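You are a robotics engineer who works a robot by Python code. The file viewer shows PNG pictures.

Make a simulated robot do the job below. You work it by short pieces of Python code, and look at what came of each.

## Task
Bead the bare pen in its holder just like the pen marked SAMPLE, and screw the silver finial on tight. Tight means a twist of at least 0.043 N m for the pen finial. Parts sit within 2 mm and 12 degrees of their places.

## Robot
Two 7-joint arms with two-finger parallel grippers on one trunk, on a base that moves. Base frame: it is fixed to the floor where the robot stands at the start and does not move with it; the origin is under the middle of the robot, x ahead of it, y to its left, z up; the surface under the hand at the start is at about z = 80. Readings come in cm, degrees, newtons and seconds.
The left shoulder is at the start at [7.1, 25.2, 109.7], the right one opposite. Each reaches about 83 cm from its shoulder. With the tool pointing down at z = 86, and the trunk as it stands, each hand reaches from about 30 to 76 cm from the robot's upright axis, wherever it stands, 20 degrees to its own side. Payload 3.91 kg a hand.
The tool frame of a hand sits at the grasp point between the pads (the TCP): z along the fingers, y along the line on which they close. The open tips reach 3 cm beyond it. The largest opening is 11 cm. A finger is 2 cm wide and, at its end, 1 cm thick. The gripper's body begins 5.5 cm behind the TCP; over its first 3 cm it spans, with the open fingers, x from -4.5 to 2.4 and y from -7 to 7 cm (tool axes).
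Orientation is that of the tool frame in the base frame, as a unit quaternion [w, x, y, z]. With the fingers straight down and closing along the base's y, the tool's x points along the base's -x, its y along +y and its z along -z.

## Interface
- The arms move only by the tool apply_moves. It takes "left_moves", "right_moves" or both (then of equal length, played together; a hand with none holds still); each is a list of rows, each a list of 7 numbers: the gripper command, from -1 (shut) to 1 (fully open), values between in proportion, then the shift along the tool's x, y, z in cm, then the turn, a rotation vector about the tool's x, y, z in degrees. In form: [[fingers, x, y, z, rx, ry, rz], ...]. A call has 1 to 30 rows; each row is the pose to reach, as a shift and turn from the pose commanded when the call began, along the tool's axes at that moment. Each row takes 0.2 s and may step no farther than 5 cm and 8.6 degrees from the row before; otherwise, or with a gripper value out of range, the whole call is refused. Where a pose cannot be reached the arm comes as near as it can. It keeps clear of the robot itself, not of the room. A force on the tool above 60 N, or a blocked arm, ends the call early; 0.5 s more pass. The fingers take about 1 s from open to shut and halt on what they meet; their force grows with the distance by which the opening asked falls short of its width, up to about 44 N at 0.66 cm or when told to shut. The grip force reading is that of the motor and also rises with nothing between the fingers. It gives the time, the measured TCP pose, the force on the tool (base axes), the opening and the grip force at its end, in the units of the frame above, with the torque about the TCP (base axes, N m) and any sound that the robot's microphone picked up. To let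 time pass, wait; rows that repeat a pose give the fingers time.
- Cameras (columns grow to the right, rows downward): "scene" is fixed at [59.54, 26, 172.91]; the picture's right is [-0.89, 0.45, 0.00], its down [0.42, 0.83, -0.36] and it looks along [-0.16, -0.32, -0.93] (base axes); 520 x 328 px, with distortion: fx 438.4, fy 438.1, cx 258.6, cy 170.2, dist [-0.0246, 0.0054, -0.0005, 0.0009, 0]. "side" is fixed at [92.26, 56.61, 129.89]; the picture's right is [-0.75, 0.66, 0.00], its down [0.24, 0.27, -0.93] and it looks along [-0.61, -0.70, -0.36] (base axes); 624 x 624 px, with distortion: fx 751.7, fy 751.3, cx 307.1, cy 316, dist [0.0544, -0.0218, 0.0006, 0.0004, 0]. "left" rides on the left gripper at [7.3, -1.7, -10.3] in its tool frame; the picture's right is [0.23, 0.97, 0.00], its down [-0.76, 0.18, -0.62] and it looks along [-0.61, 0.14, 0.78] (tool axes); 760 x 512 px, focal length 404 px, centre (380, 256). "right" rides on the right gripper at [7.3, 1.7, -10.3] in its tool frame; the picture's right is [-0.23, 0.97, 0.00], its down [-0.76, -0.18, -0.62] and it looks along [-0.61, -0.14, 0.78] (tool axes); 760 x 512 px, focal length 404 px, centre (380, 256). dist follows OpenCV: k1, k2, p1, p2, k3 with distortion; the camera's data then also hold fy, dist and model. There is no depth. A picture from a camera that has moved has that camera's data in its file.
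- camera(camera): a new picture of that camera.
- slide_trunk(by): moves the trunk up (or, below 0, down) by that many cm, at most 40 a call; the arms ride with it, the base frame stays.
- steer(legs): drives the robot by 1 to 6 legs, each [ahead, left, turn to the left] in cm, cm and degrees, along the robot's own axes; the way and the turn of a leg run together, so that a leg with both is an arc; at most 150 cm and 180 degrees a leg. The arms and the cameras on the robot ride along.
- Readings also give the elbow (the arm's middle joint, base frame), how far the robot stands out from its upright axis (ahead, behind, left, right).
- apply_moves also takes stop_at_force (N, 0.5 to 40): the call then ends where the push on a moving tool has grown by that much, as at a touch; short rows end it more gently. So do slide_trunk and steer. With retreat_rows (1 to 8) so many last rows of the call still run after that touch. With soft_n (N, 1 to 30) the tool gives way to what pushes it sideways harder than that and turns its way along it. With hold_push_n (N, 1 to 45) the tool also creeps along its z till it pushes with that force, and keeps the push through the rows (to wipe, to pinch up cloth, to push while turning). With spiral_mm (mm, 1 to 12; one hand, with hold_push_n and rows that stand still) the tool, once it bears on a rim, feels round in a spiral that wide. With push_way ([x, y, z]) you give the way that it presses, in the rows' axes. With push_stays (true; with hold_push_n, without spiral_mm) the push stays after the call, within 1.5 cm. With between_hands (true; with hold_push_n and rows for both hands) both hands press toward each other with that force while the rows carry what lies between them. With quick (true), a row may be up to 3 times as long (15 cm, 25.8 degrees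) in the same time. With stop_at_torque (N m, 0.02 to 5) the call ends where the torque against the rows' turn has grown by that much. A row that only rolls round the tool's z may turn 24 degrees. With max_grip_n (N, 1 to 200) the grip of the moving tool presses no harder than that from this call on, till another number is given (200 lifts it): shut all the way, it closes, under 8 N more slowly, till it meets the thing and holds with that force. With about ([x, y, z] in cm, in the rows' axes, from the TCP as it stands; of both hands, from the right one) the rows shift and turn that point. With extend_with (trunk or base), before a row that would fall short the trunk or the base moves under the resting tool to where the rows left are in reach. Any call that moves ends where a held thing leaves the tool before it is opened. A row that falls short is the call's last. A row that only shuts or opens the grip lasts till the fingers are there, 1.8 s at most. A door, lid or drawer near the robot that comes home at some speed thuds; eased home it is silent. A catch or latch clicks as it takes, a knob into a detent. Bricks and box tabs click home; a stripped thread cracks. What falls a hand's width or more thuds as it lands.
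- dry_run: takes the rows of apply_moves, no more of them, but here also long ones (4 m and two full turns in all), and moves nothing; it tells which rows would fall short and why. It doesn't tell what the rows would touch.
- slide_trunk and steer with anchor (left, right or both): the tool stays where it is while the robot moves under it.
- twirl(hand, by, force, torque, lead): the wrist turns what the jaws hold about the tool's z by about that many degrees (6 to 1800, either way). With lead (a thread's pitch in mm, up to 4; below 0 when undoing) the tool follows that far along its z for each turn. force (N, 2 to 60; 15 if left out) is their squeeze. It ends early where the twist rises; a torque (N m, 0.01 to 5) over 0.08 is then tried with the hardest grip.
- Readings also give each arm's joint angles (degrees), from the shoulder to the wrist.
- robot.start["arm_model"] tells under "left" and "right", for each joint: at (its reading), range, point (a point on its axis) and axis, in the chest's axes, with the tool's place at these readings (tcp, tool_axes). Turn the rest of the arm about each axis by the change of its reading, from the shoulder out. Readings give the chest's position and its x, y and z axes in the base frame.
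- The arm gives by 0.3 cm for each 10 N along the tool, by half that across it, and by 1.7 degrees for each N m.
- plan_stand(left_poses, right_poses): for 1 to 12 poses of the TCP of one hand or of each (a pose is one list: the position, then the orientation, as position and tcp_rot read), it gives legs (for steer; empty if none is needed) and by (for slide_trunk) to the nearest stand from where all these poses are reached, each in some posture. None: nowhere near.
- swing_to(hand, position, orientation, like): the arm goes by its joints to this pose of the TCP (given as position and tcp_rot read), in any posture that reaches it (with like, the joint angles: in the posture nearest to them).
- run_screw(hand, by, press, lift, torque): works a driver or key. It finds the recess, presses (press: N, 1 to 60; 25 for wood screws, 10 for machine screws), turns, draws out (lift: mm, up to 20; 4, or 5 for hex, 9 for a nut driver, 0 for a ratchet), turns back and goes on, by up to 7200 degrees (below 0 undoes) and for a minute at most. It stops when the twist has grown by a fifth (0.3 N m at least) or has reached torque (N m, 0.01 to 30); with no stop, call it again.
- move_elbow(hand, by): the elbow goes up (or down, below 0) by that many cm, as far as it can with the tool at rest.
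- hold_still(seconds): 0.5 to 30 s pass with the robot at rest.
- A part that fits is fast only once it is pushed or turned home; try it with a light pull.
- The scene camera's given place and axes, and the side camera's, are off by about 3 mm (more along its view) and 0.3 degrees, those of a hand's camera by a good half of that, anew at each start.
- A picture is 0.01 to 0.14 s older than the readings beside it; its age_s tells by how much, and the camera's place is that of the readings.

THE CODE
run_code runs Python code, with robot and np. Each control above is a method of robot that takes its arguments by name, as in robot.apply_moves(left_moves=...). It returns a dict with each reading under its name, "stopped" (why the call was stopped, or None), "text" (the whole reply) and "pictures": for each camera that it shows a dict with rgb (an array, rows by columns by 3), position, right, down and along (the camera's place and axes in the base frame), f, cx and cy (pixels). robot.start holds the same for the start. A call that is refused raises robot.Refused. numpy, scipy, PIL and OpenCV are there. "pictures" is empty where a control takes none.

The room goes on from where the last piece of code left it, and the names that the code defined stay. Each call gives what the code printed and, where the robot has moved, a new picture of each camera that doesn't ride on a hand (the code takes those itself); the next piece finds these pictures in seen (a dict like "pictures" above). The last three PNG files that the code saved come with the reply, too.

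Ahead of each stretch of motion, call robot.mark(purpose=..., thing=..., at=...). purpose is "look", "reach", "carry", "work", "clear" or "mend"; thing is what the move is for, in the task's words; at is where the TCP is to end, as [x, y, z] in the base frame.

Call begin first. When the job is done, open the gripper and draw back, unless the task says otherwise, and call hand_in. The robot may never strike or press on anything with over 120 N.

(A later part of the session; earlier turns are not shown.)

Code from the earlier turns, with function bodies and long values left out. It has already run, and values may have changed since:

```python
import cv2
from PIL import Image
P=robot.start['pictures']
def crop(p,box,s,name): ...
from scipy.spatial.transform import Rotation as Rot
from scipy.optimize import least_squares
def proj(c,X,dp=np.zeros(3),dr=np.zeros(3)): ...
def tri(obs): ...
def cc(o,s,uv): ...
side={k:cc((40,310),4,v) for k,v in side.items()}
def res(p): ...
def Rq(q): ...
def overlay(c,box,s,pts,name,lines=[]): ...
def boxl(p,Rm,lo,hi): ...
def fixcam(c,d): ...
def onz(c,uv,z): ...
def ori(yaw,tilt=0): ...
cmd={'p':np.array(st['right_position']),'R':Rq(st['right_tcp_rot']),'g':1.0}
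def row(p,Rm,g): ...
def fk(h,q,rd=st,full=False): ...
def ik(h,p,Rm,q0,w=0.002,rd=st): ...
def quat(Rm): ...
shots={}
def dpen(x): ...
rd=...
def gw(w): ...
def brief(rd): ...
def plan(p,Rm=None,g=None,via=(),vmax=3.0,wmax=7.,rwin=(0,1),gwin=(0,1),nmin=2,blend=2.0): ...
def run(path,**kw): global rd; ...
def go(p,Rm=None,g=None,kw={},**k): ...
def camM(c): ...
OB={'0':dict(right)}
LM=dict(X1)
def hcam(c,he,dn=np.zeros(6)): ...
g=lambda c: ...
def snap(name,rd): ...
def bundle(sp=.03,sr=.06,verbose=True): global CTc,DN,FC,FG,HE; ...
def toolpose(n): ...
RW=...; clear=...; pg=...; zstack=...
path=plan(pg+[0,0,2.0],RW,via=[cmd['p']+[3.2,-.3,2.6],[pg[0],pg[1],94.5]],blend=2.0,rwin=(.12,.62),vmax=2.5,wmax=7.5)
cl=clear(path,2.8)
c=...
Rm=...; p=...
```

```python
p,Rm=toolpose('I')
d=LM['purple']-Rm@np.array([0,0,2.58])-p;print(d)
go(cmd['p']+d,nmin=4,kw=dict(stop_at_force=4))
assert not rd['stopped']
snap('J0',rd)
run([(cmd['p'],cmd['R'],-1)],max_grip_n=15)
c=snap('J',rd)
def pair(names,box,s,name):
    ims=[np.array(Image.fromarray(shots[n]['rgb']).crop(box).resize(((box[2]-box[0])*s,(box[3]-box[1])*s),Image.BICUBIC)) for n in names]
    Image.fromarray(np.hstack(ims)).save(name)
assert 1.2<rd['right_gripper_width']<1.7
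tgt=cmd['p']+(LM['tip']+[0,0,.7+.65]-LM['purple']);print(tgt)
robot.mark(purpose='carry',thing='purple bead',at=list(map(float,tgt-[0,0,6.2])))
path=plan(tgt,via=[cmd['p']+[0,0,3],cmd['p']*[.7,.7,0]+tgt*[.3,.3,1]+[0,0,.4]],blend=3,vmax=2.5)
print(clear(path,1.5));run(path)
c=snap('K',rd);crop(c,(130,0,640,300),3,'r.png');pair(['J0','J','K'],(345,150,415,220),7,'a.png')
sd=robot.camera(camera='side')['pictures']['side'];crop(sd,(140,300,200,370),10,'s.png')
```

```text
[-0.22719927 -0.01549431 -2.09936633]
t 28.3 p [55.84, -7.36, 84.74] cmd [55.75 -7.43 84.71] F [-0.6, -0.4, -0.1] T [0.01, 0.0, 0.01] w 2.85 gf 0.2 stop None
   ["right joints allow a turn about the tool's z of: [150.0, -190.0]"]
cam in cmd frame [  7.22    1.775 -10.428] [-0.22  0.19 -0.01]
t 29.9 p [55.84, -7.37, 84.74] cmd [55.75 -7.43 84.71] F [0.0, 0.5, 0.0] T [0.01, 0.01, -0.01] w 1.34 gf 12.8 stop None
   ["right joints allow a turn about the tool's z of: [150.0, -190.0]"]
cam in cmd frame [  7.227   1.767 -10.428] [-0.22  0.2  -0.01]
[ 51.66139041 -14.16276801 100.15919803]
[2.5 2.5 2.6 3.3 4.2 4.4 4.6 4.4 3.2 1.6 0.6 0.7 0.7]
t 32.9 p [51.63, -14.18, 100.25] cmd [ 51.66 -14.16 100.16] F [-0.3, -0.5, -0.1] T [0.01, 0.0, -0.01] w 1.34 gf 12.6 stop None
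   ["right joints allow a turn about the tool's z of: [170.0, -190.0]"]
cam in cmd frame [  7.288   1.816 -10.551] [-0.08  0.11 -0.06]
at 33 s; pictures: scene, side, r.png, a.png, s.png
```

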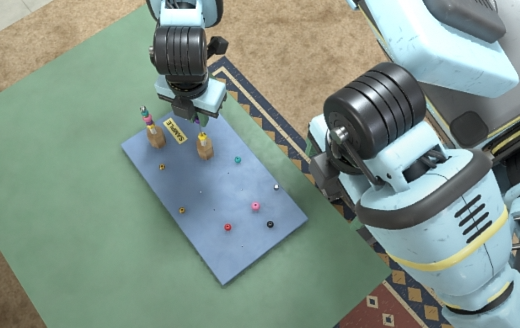

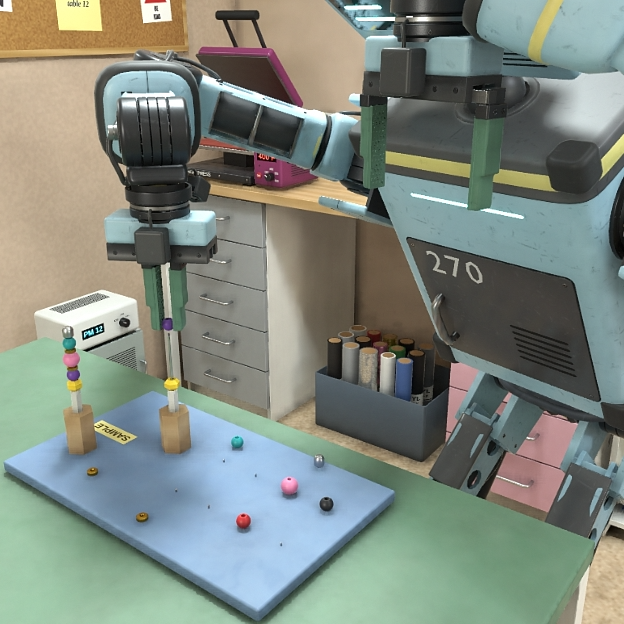

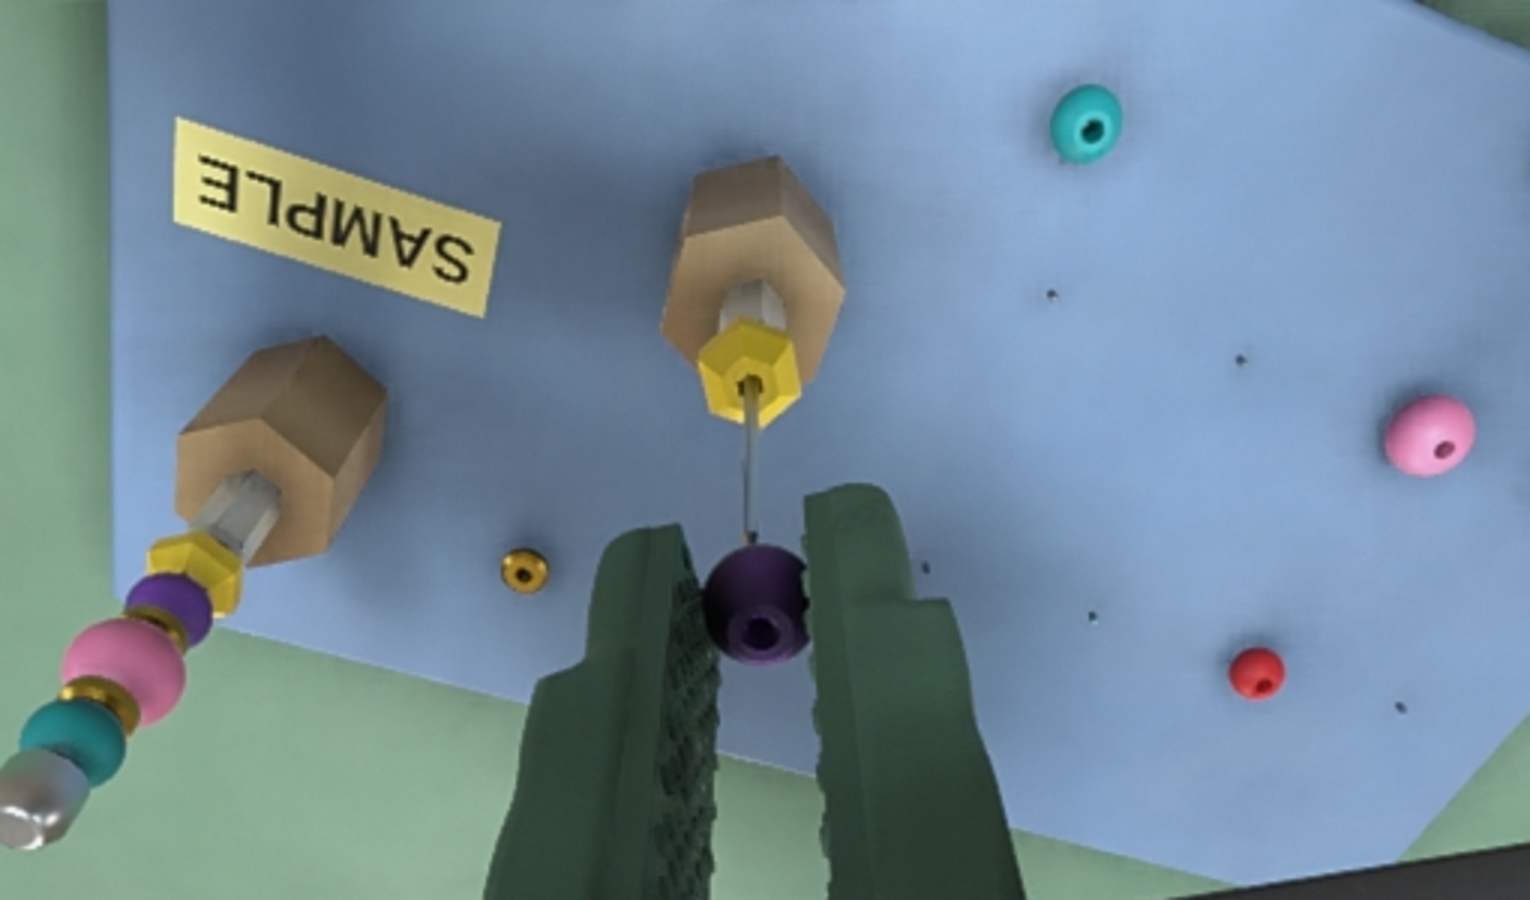

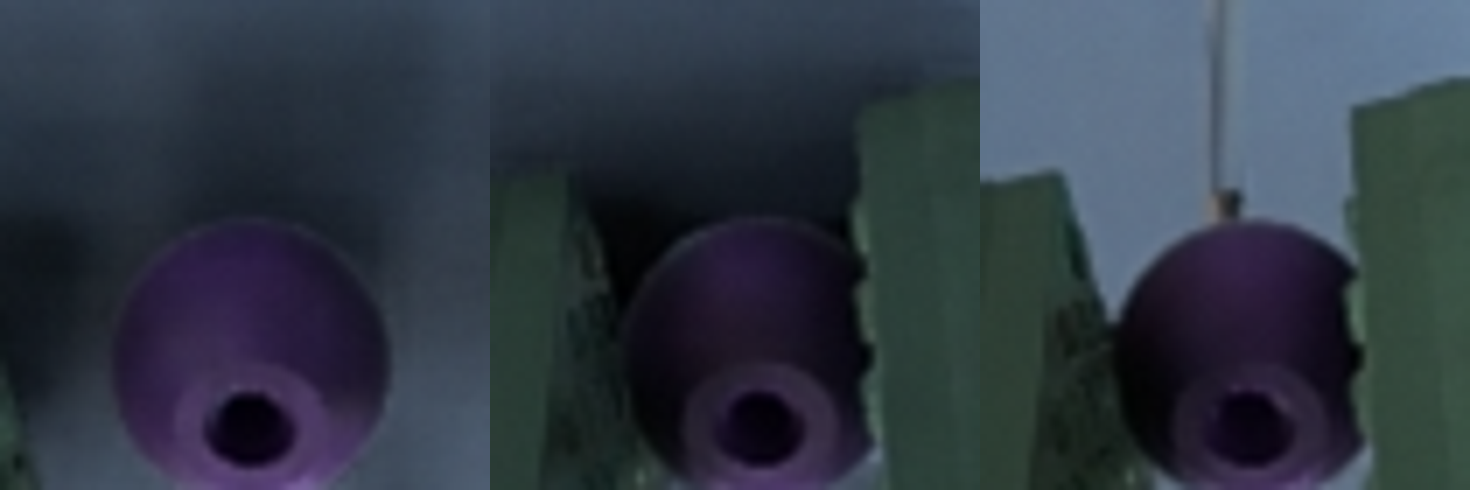

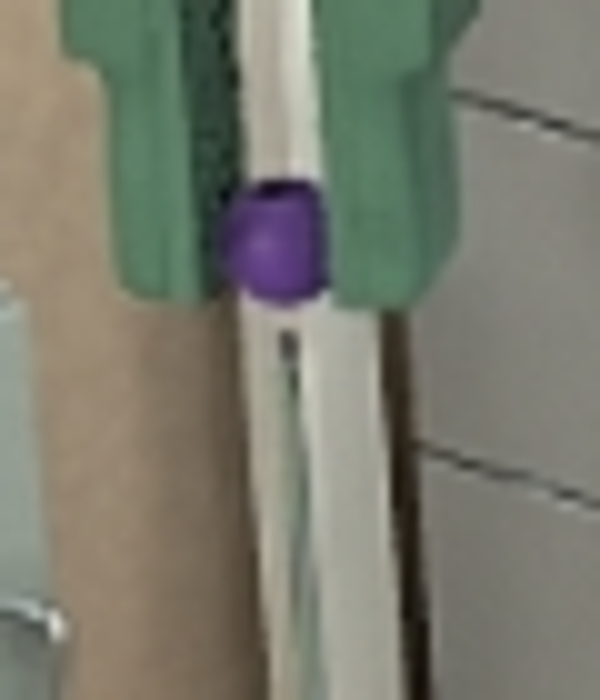

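```python
OB['K']={k:cc((130,0),3,v) for k,v in {'l1':(502,223),'l2':(485,319),'l3':(177,116),'l4':(173,221),'p1':(1052,295),'p2':(1241,360),'p3':(1093,617),'p4':(1400.5,707.5),'p5':(926,568),'red':(1257,674),'pink':(1430,435.5),'teal':(1086,124),'gold1':(524.5,571),'h6':(683,236),'h1':(782,215),'h2':(846,291),'h5':(660,329),'spink':(124,672)}.items()}
OB['J0']={'purple':cc((345,150),7,(251,355))}
bundle(sp=.08,sr=.08,verbose=False)
Cs=fixcam(P['side'],FC['side'])
cK=hcam(shots['K'],HE,DN['K']);pK,RK=toolpose('K');pJ,RJ=toolpose('J0')
uv=cc((345,150),7,(271,356))
b=onz(hcam(shots['J0'],HE,DN['J0']),uv,LM['purple'][2]);held=RJ.T@(b-pJ);print('held',held,'->',pK+RK@held, 'tool-cmd',pK-cmd['p'])
print('tri',tri([(cK,uv),(Cs,cc((140,300),10,(282,242)))]))
print('tip',LM['tip'],'base',LM['base'],proj(cK,LM['tip']),proj(Cs,LM['tip']),proj(Cs,pK+RK@held))
cK['rgb']=shots['K']['rgb'];overlay(cK,(360,150,410,225),12,[LM['tip'],pK+RK@held],'r.png',[(LM['tip'],LM['base'])])
```

```text
cost 140.9 HE [ 0.119 -0.09   0.086] [ 0.063 -0.025  0.07 ] sd [0.03  0.022 0.052] [0.071 0.073 0.068] fg [-0.034  0.077 -0.01 ]
held [-0.05024585  0.0137775   2.50347214] -> [ 51.62515284 -14.0731305   97.79925783] tool-cmd [-0.06146122  0.05128554  0.14353562]
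tri (array([ 51.68807809, -14.04691474,  97.69101519]), array([-0.17254271,  0.09442051,  0.58937669,  0.11731107]))
tip [ 51.78438231 -14.12372911  96.41142683] base [ 51.79036894 -14.09044271  89.47086974] [[380.48180406 185.19544226]] [[168.46001785 334.66756567]] [[169.08274645 323.23877924]]
at 33 s; pictures: r.png
```

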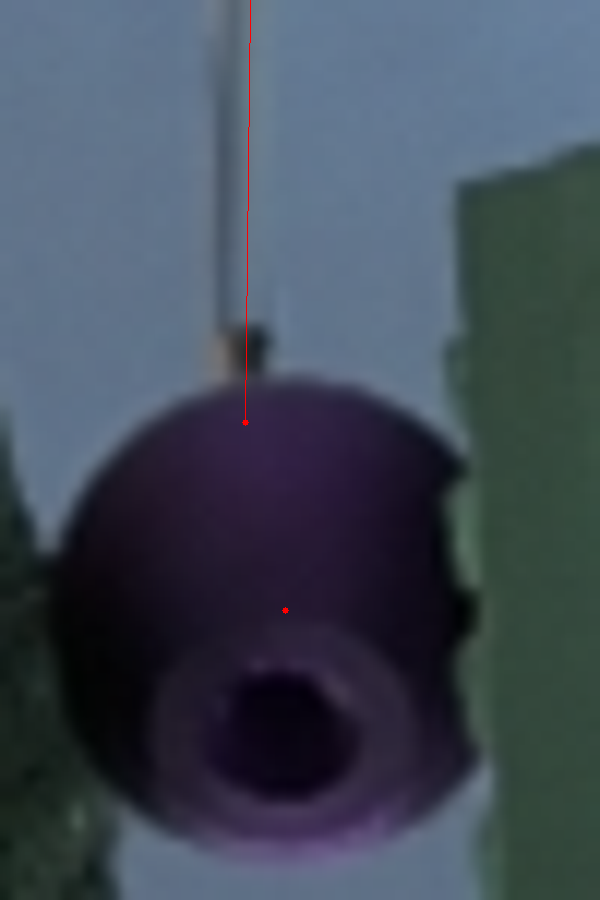

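```python
from scipy.ndimage import map_coordinates
def samp(im,uv): return np.stack([map_coordinates(im[...,k].astype(float),[uv[...,1]-.5,uv[...,0]-.5],order=3,mode='nearest') for k in range(3)],-1)
def circ(c,uv,r,angs,fixr=False,w=2.5):
    x0,y0=int(uv[0]-r-8),int(uv[1]-r-8);im=c['rgb'][y0:int(uv[1]+r+9),x0:int(uv[0]+r+9)]
    ts=np.arange(-w,w,.05);E=[]
    for a in np.radians(angs):
        n=np.array([np.cos(a),np.sin(a)]);pp=np.array(uv)+np.outer(r+ts,n)
        v=samp(im,pp-[x0,y0]);gr=np.linalg.norm(np.gradient(v,axis=0),axis=1);E.append(pp[gr.argmax()])
    E=np.array(E)
    s=least_squares(lambda p:np.r_[np.linalg.norm(E-p[:2],axis=1)-(r if fixr else p[2]),1e-3*(p[2]-r)],[*uv,r],loss='soft_l1',f_scale=.15)
    return s.x,np.median(abs(s.fun))
print(circ(shots['K'],uv,19.9,np.r_[205:315:5,65:115:5]))
print(circ(shots['J0'],OB['J0']['purple'],19.9,np.r_[0:360:6]))
print(circ(shots['I'],OB['I']['purple'],18,np.r_[0:360:6]))
for n in('I','J0'):
    c=hcam(shots[n],HE,DN[n]);print(n,np.linalg.norm(LM['purple']-c['position']),(LM['purple']-c['position'])@c['along'])
print(circ(sd,(168.4,324.2),6.3,np.r_[55:125:6,240:300:6]))
print(circ(P['side'],side['purple'],6.6,np.r_[0:360:10]),proj(Cs,LM['purple']))
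shots['s0']=P['side'];shots['sK']=sd;pair(['s0','sK'],(155,312,185,372),16,'s.png')
```

```text
(array([383.72081572, 200.78365546,  19.36423972]), np.float64(0.09046283256157395))
(array([380.68969641, 201.18765152,  20.14127711]), np.float64(0.30666308511578677))
(array([385.05579439, 167.33829559,  18.09877195]), np.float64(0.14709468628808509))
I 16.678406909348478 16.291480266164154
J0 14.87521061547884 14.737998544745206
(array([168.50358525, 324.20985596,   6.39933042]), np.float64(0.08843280264582454))
(array([176.74420296, 478.36119529,   6.67448692]), np.float64(0.1217822797967063)) [[176.78212112 477.98959098]]
at 33 s; pictures: s.png
```

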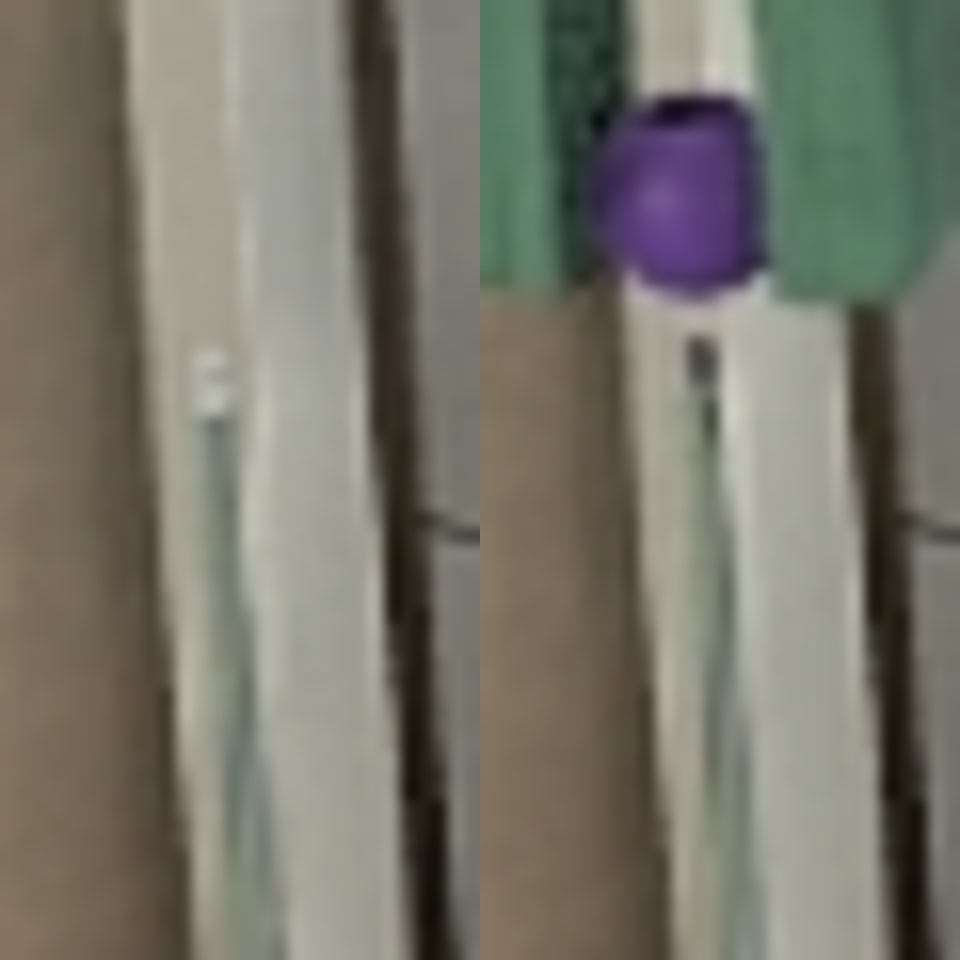

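```python
def thread(dxy,gap,total,F=3):
    p0=cmd['p']+[dxy[0],dxy[1],0]
    zs=[gap*.25,gap*.55,gap*.8,gap,gap+.12,gap+.25,gap+.45];v=.3
    while zs[-1]<total-1e-6:
        rem=total-zs[-1];zs.append(zs[-1]+min(v,rem if rem<.25 else rem*.7));v=min(.5,v+.1)
    zs=[z for z in zs if z<=total+1e-6]
    return run([(p0-[0,0,z],cmd['R'],-1) for z in zs],stop_at_force=F)
thread((.12,-.08),.55,6.17)
c=snap('L',rd);crop(c,(230,40,530,300),3,'a.png')
```

```text
t 34.5 p [51.89, -14.36, 99.67] cmd [ 51.89 -14.36  99.67] F [-0.3, 0.7, -0.1] T [-0.03, 0.01, 0.0] w 1.34 gf 12.4 stop stopped in row 6 (right hand): the force on the tool changed by as much as was asked; the commanded pose now lies on the row's line, as far along as the tool got
   ["right joints allow a turn about the tool's z of: [170.0, -190.0]", "stopped in row 6 (right hand): the force on the tool changed by as much as was asked; the commanded pose now lies on the row's line, as far along as the tool got"]
cam in cmd frame [  7.166   1.89  -10.6  ] [-0.18  0.1  -0.01]
at 35 s; pictures: scene, side, a.png
```

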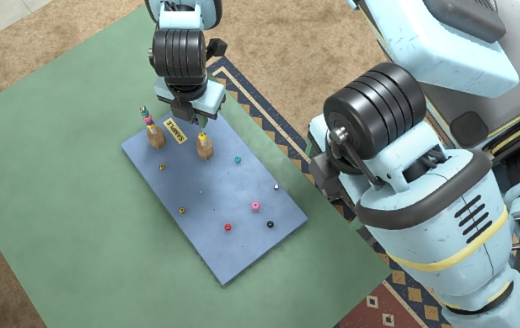

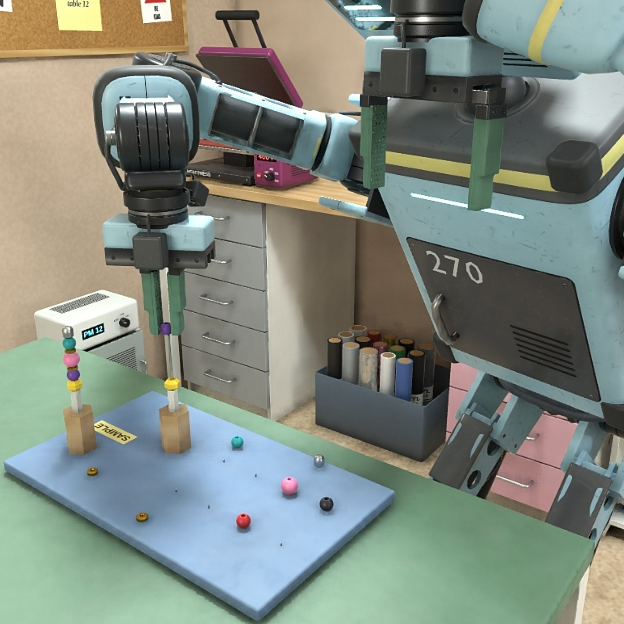

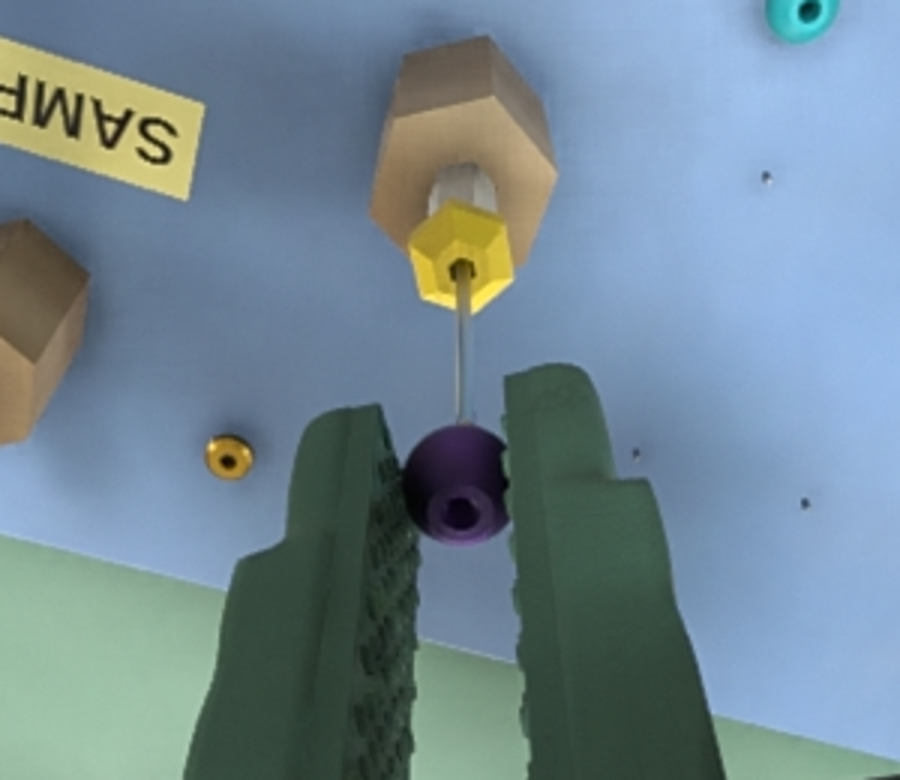

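```python
def track(ref,new,keys):
    a=cv2.cvtColor(shots[ref]['rgb'],cv2.COLOR_RGB2GRAY).astype(np.float32);b=cv2.cvtColor(shots[new]['rgb'],cv2.COLOR_RGB2GRAY).astype(np.float32)
    ca=hcam(shots[ref],HE,DN[ref]);cb=hcam(shots[new],HE);out={}
    for k in keys:
        if k not in OB[ref]: continue
        u=np.array(OB[ref][k]);v=u+proj(cb,LM[k])[0]-proj(ca,LM[k])[0]
        if not(16<v[0]<744 and 16<v[1]<300): continue
        h=6 if k[0] in 'plh' and k[1].isdigit() else 14
        T=cv2.getRectSubPix(a,(2*h+1,2*h+1),tuple(map(float,u-.5)));S=cv2.getRectSubPix(b,(2*h+13,2*h+13),tuple(map(float,v-.5)))
        up=lambda x:cv2.resize(x,None,fx=8,fy=8,interpolation=cv2.INTER_CUBIC)
        m=cv2.matchTemplate(up(S),up(T),cv2.TM_CCOEFF_NORMED);_,mx,_,loc=cv2.minMaxLoc(m)
        if mx>.85: out[k]=tuple(v+np.array(loc)/8-6)
    return out
def pnp(n):
    d=OB[n];kk=[k for k in d if k in LM]
    f=lambda e:np.r_[e[:3]/.08,e[3:]/np.radians(.08),(proj(hcam(shots[n],HE,e),[LM[k] for k in kk])-[d[k] for k in kk]).ravel()/.25]
    s=least_squares(f,np.zeros(6),loss='soft_l1',f_scale=2,x_scale='jac');DN[n]=s.x
    p,Rm=toolpose(n);print(n,len(kk),'pts rms',(np.sqrt((s.fun[6:]**2).mean())*.25).round(2),'DN',s.x[:3].round(2),'tool',p.round(3),'-cmd',(p-shots[n]['cp']).round(3),Rot.from_matrix(Rm@shots[n]['cR'].T).as_rotvec(degrees=True).round(2))
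    return p,Rm
STAT=['l1','l2','l3','l4','p1','p2','p3','p4','p5','p6','red','h1','h2','h3','h5','h6']
OB['L']=track('K','L',STAT+['teal','pink']);pL,RL=pnp('L')
print('moved',pL+RL@held-(pK+RK@held))
sd=robot.camera(camera='side')['pictures']['side'];shots['sL']=sd
cL=hcam(shots['L'],HE,DN['L'])
u1=circ(shots['L'],uv,19.5,np.r_[205:315:5,65:115:5]);u2=circ(sd,proj(Cs,pL+RL@held)[0]+[-.6,1],6.4,np.r_[55:125:6,240:300:6]);print(u1,u2,tri([(cL,u1[0][:2]),(Cs,u2[0][:2])]))
pair(['sK','sL'],(155,312,185,352),16,'s.png');pair(['K','L'],(360,150,410,225),10,'r.png')
```

```text
L 14 pts rms 0.29 DN [-0.04 -0.04 -0.13] tool [ 51.812 -14.215  99.768] -cmd [-0.078  0.145  0.098] [-0.17  0.11 -0.11]
moved [ 0.21053626 -0.10536594 -0.53530394]
(array([383.73946137, 200.83727756,  19.3448513 ]), np.float64(0.07909562367878564)) (array([166.86798995, 328.72504018,   6.42644978]), np.float64(0.13170677520256824)) (array([ 51.88994763, -14.15017837,  97.16405626]), array([-0.06465912,  0.03547632,  0.22143045,  0.0440203 ]))
at 35 s; pictures: s.png, r.png
```

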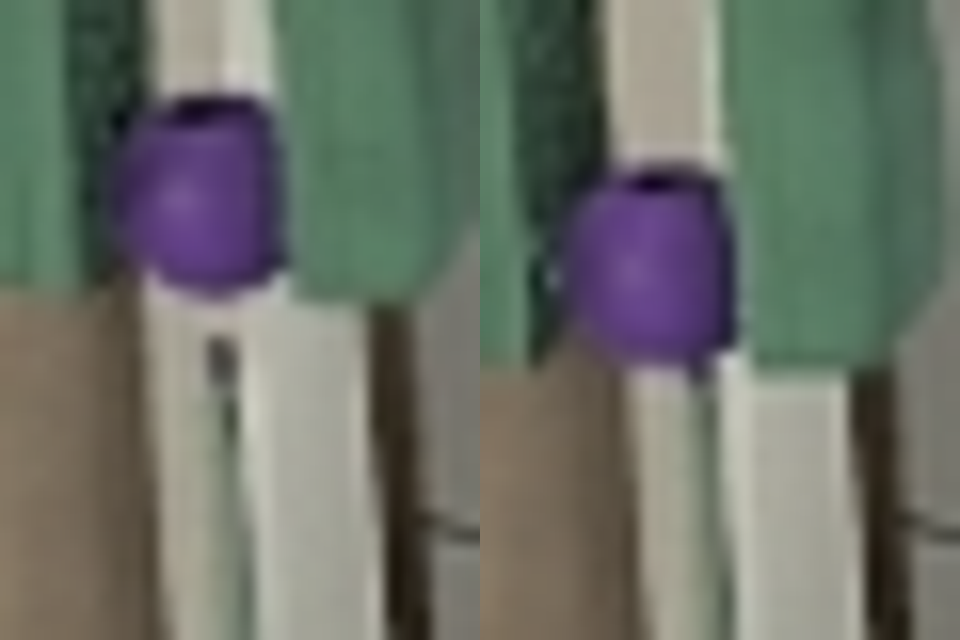

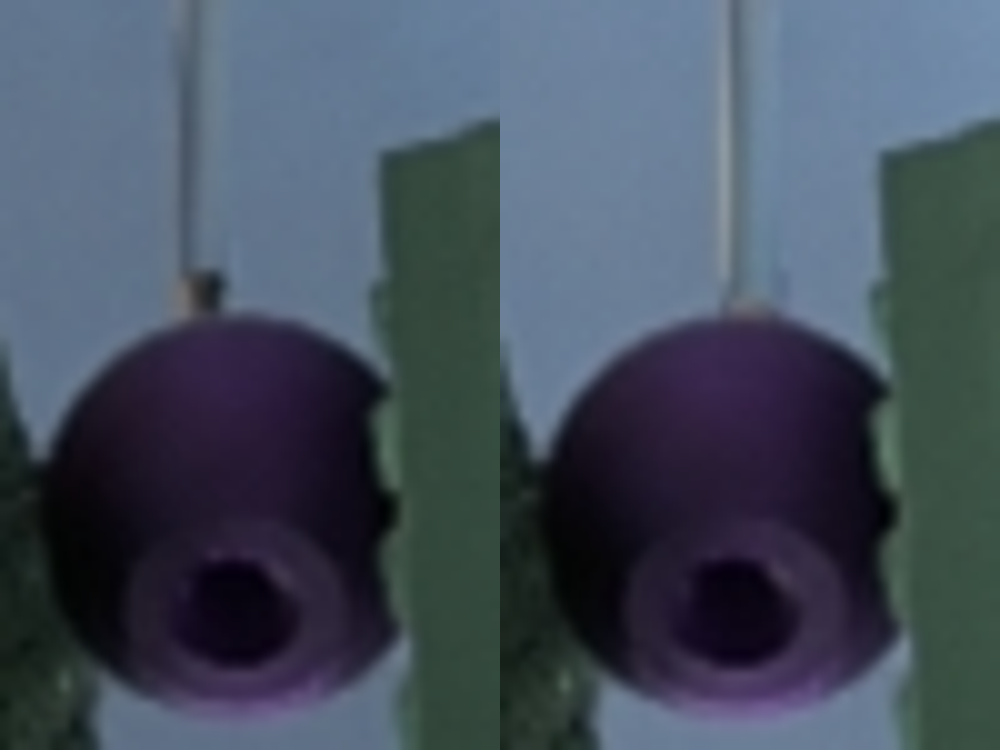

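```python
cmd['p']=np.array([shots['K']['cp'][0]+.12,shots['K']['cp'][1]-.08,99.63])
def run(path,**kw):
    global rd
    rd=robot.apply_moves(right_moves=[row(*a) for a in path],**kw)
    cmd['p'],cmd['R'],cmd['g']=np.array(path[-1][0],float),path[-1][1],path[-1][2]
    if rd['stopped'] or 'hold_push_n' in kw:
        cmd['p'][2]=rd['right_position'][2]-.05
    brief(rd);return rd
p0=cmd['p']+[-.11,0,0]
run([(p0-[0,0,z],cmd['R'],-1) for z in [-.02,0,.08,.18,.3,.5,.8,1.2,1.5,1.7]],stop_at_force=3)
c=snap('M',rd);crop(c,(300,100,470,240),5,'a.png')
OB['M']=track('K','M',STAT+['teal','pink']);pM,RM=pnp('M');print('moved',pM+RM@held-(pL+RL@held))
```

```text
t 36.8 p [51.72, -14.2, 97.88] cmd [ 51.67 -14.24  97.93] F [-0.5, -0.3, 0.0] T [0.0, 0.01, 0.04] w 1.34 gf 13.0 stop None
   ["right joints allow a turn about the tool's z of: [170.0, -190.0]"]
cam in cmd frame [  7.298   1.731 -10.49 ] [-0.18  0.05 -0.04]
M 15 pts rms 0.39 DN [ 0.02  0.05 -0.1 ] tool [ 51.648 -14.201  97.946] -cmd [-0.023  0.042  0.016] [-0.15  0.15 -0.09]
moved [-0.16596333  0.01510294 -1.8213096 ]
at 37 s; pictures: scene, side, a.png
```

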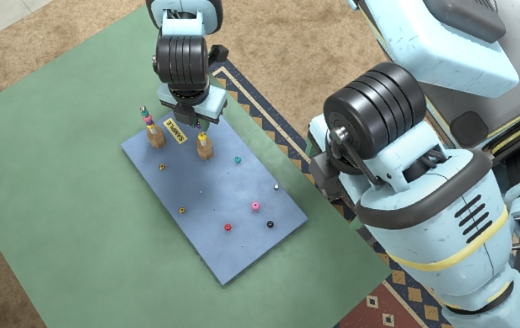

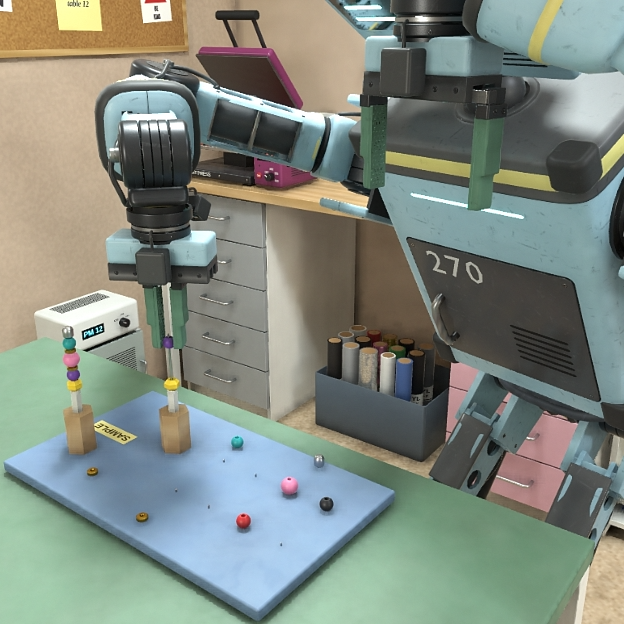

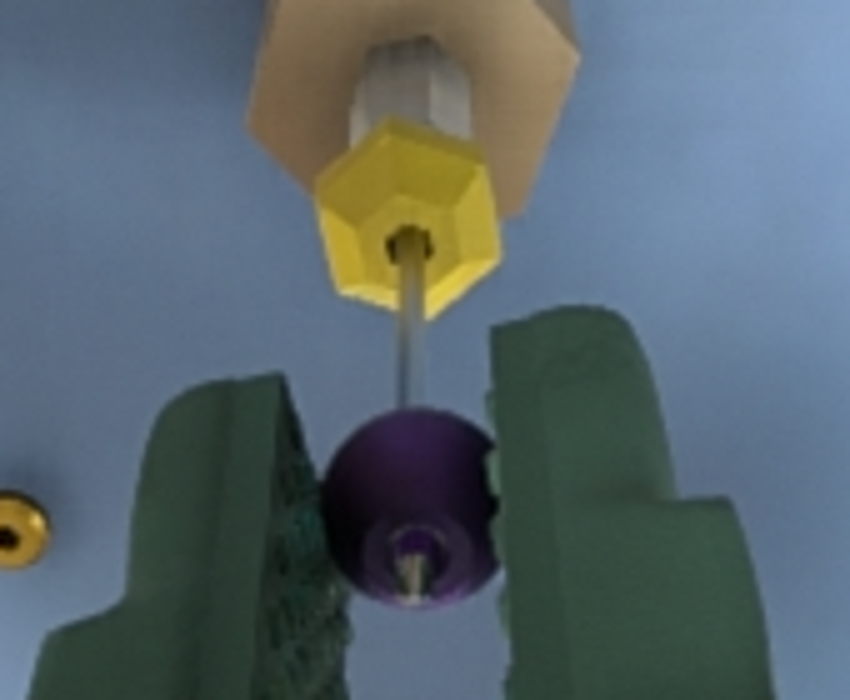

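```python
go(cmd['p']+[.03,.01,-3.8],vmax=1.0,kw=dict(stop_at_force=4))
assert rd['right_position'][2]<94.6
robot.mark(purpose='clear',thing='purple bead',at=list(map(float,cmd['p']+[2.4,2.1,1.5])))
run([(cmd['p'],cmd['R'],gw(2.6))])
zstack=92
pg=LM['gold1']+[-.03,-.04,2.8-.1]
robot.mark(purpose='reach',thing='gold spacer bead',at=list(map(float,pg)))
path=plan(pg+[0,0,1.5],via=[cmd['p']+[3.,2.5,.8],[pg[0]-.3,pg[1]+.6,93.5]],blend=3.0,vmax=2.5)
cl=clear(path,2.6);print(len(path),cl)
if cl.min()>.25 and cl[4:].min()>1.2:
    run(path);c=snap('N',rd);crop(c,(130,0,640,300),3,'r.png')
```

```text
t 39.0 p [51.74, -14.07, 94.21] cmd [ 51.7  -14.23  94.13] F [0.0, 1.3, 0.1] T [-0.01, -0.02, -0.01] w 1.34 gf 12.3 stop None
   ["right joints allow a turn about the tool's z of: [160.0, -190.0]"]
t 39.5 p [51.74, -14.07, 94.21] cmd [ 51.7  -14.23  94.13] F [-0.1, 0.2, 0.1] T [-0.01, 0.02, -0.02] w 2.56 gf 0.1 stop None
   ["right joints allow a turn about the tool's z of: [160.0, -190.0]"]
11 [0.3 0.3 1.3 2.5 2.8 2.3 2.1 2.1 1.3 1.  1. ]
at 40 s; pictures: scene, side
```

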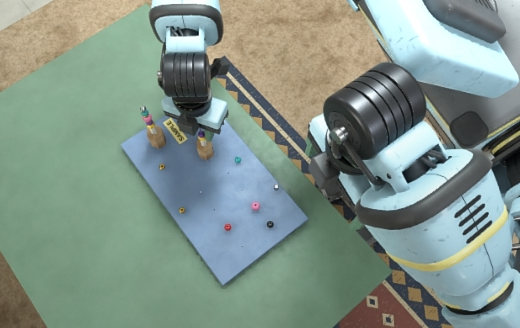

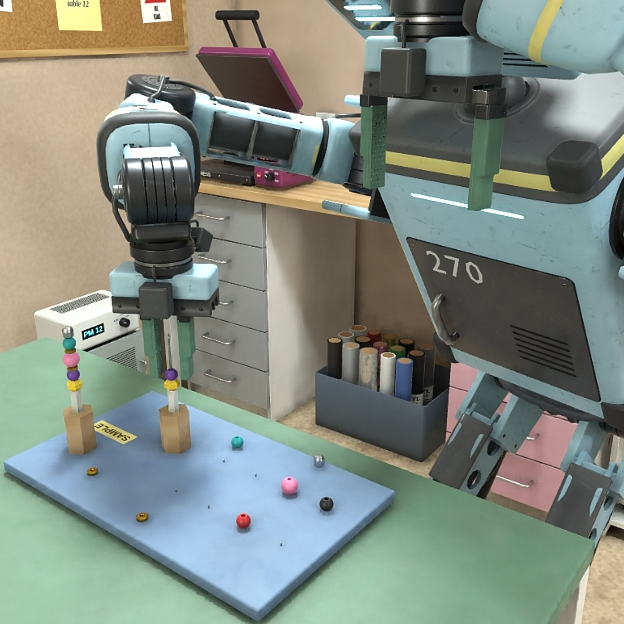

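```python
path=plan(pg+[0,0,1.5],via=[cmd['p']+[3.,2.5,.8],[pg[0]-.3,pg[1]+.6,93.5]],blend=3.0,vmax=2.0)
run(path);c=snap('N',rd);crop(c,(130,0,640,300),3,'r.png')
```

```text
t 42.6 p [61.96, -15.47, 86.08] cmd [ 62.03 -15.45  86.11] F [0.6, -0.3, 0.1] T [0.01, 0.03, 0.0] w 2.56 gf 0.1 stop None
   ["right joints allow a turn about the tool's z of: [170.0, -170.0]"]
cam in cmd frame [  7.13    1.759 -10.384] [-0.2   0.06  0.04]
at 43 s; pictures: scene, side, r.png
```

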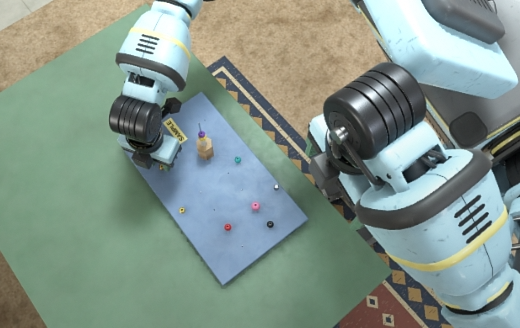

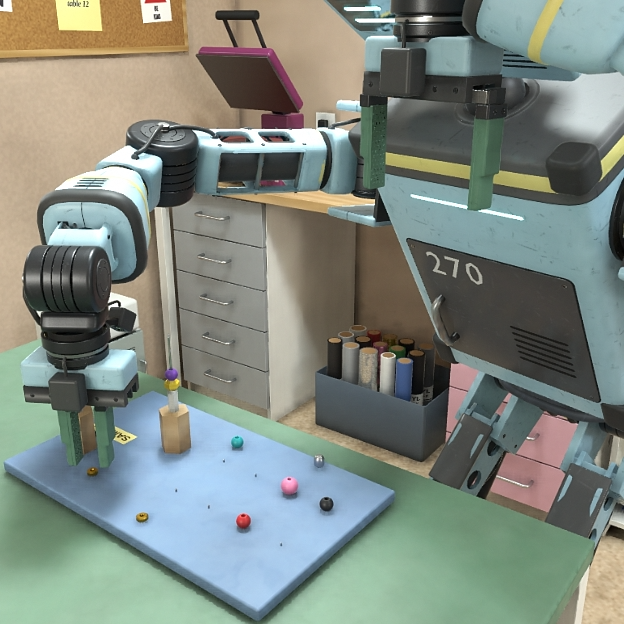

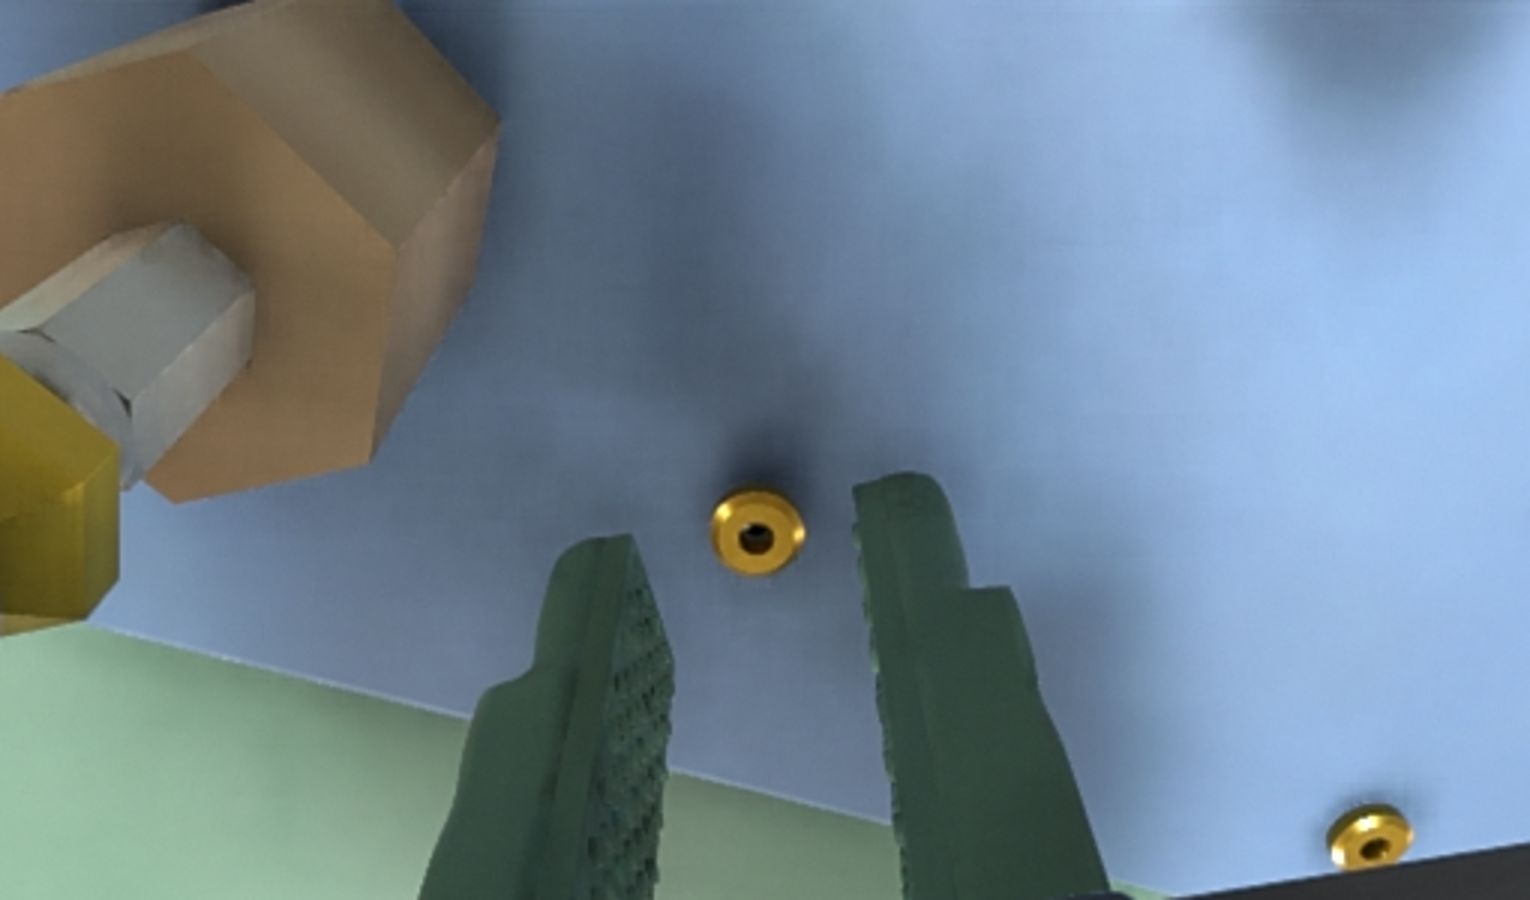

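```python
OB['N']={'gold1':cc((130,0),3,(758,532)),'gold2':cc((130,0),3,(1370,838))}
p,Rm=pnp('N');print(Rm.T@(LM['gold1']-p))
d=LM['gold1']-Rm@np.array([0,0,2.8])-p;print(d)
go(cmd['p']+d,nmin=5,kw=dict(stop_at_force=3))
snap('O0',rd)
if not rd['stopped']:
    run([(cmd['p'],cmd['R'],-1)],max_grip_n=15)
c=snap('O',rd);pair(['O0','O'],(330,150,430,230),7,'a.png')
sd=robot.camera(camera='side')['pictures']['side'];crop(sd,(60,430,130,490),10,'s.png')
```

```text
N 2 pts rms 0.18 DN [-0.05 -0.09  0.09] tool [ 62.041 -15.408  86.211] -cmd [0.015 0.038 0.105] [-0.1   0.15 -0.1 ]
[-0.02593239 -0.01103395  4.30525461]
[ 0.02277731  0.00672702 -1.50538802]
t 43.9 p [62.07, -15.36, 84.64] cmd [ 62.05 -15.44  84.6 ] F [-0.8, 0.4, 0.4] T [0.04, 0.0, 0.03] w 2.56 gf 0.6 stop None
   ["right joints allow a turn about the tool's z of: [170.0, -170.0]"]
cam in cmd frame [  7.188   1.789 -10.52 ] [-0.21  0.09  0.07]
t 45.4 p [62.06, -15.35, 84.65] cmd [ 62.05 -15.44  84.6 ] F [0.3, 0.0, 0.4] T [0.01, -0.01, 0.0] w 1.14 gf 15.4 stop None
   ["right joints allow a turn about the tool's z of: [170.0, -170.0]"]
cam in cmd frame [  7.188   1.789 -10.53 ] [-0.19  0.08  0.06]
at 45 s; pictures: scene, side, a.png, s.png
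```

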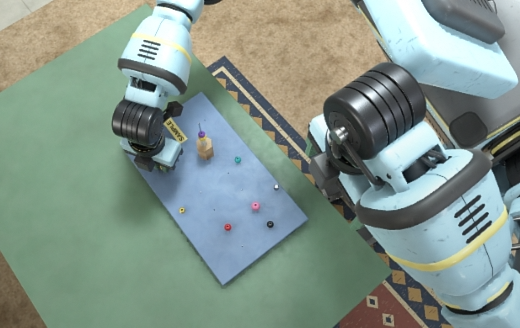

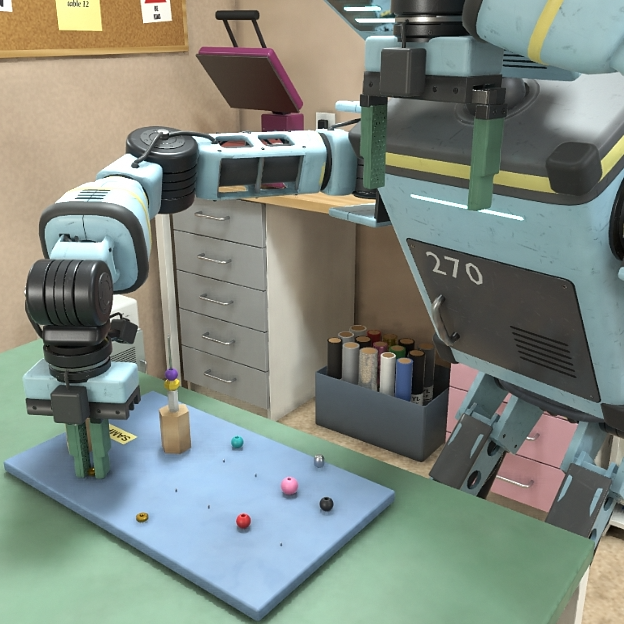

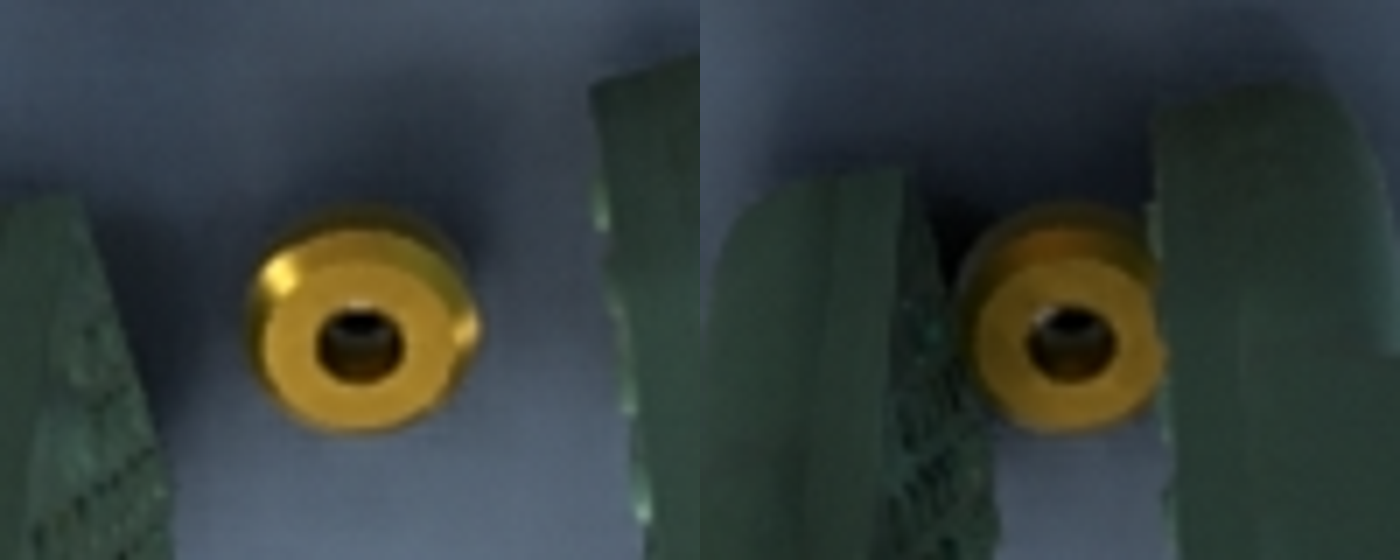

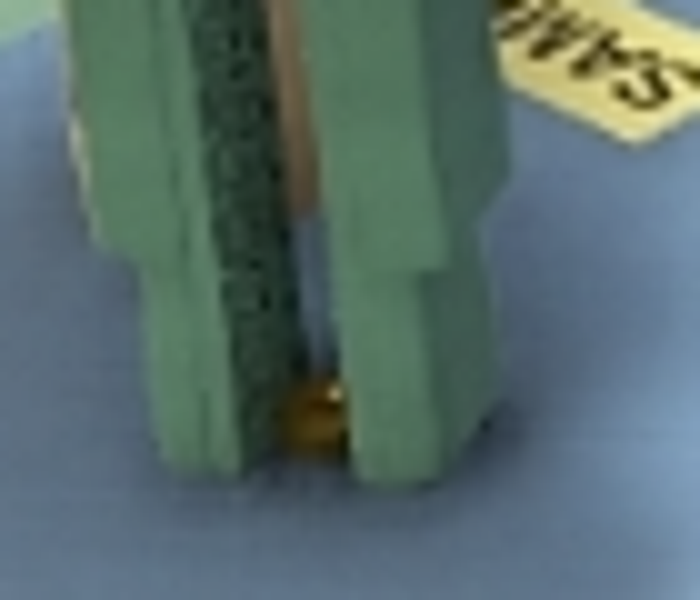

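```python
ROD=np.array([51.76,-14.13,96.52])
def intool(uv,z):
    r=least_squares(lambda p:proj(CTc,[p[0],p[1],z])[0]-np.array(uv),[0,0]);return np.array([*r.x,z])
held=intool((383.1,198.9),2.64);print(held)   # top of the hole
TOFF=np.array([-.01,.04,.09])
tgt=ROD+[0,0,.4+.45]-RW@held-TOFF;print(tgt)
robot.mark(purpose='carry',thing='gold spacer bead',at=list(map(float,tgt-[0,0,4.8])))
path=plan(tgt,via=[cmd['p']+[0,0,3],cmd['p']+[0,.6,9],tgt+[2.5,0,1.6],tgt+[0,0,1.5]],blend=3,vmax=2.2)
print(clear(path,1.2));run(path)
def hover(n,extra=[]):
    global sd
    snap(n,rd);OB[n]=track('K',n,STAT+extra);p,Rm=pnp(n)
    sd=robot.camera(camera='side')['pictures']['side'];shots['s'+n]=sd
    a=np.array(Image.fromarray(shots[n]['rgb']).crop((350,150,420,230)).resize((700,800),Image.BICUBIC))
    b=np.array(Image.fromarray(sd['rgb']).crop((153,312,185,352)).resize((640,800),Image.BICUBIC))
    Image.fromarray(np.hstack([a,b])).save('r.png')
    c=hcam(shots[n],HE,DN[n])
    print('held pt',(p+Rm@held).round(3),'rod',ROD,'rod px in crop',((proj(c,[ROD,ROD-[0,0,2]])-[350,150])*10).round(),'side rod,held',((proj(Cs,[ROD,p+Rm@held])-[153,312])*20+[700,0]).round())
    return p,Rm
p,Rm=hover('Q',['teal','pink'])
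```

```text
[-0.04368069 -0.00686892  2.64      ]
[ 51.73294271 -14.19412348  99.92      ]
[1.  1.  1.  1.7 2.2 2.3 2.8 3.7 4.1 2.9 1.7 1.7 1.7 1.3 0.7 0.5]
t 48.9 p [51.65, -14.16, 99.81] cmd [ 51.73 -14.19  99.92] F [0.4, -0.6, -0.3] T [0.0, 0.02, 0.0] w 1.14 gf 15.6 stop None
   ["right joints allow a turn about the tool's z of: [170.0, -190.0]"]
cam in cmd frame [  7.239   1.814 -10.45 ] [-0.16  0.09 -0.06]
Q 15 pts rms 0.47 DN [-0.   -0.02 -0.03] tool [ 51.681 -14.125  99.962] -cmd [-0.052  0.069  0.042] [-0.12  0.15 -0.11]
held pt [ 51.712 -14.107  97.322] rod [ 51.76 -14.13  96.52] rod px in crop [[318. 389.]
 [317. 156.]] side rod,held [[1011.  435.]
 [1011.  304.]]
at 49 s; pictures: scene, side, r.png
```

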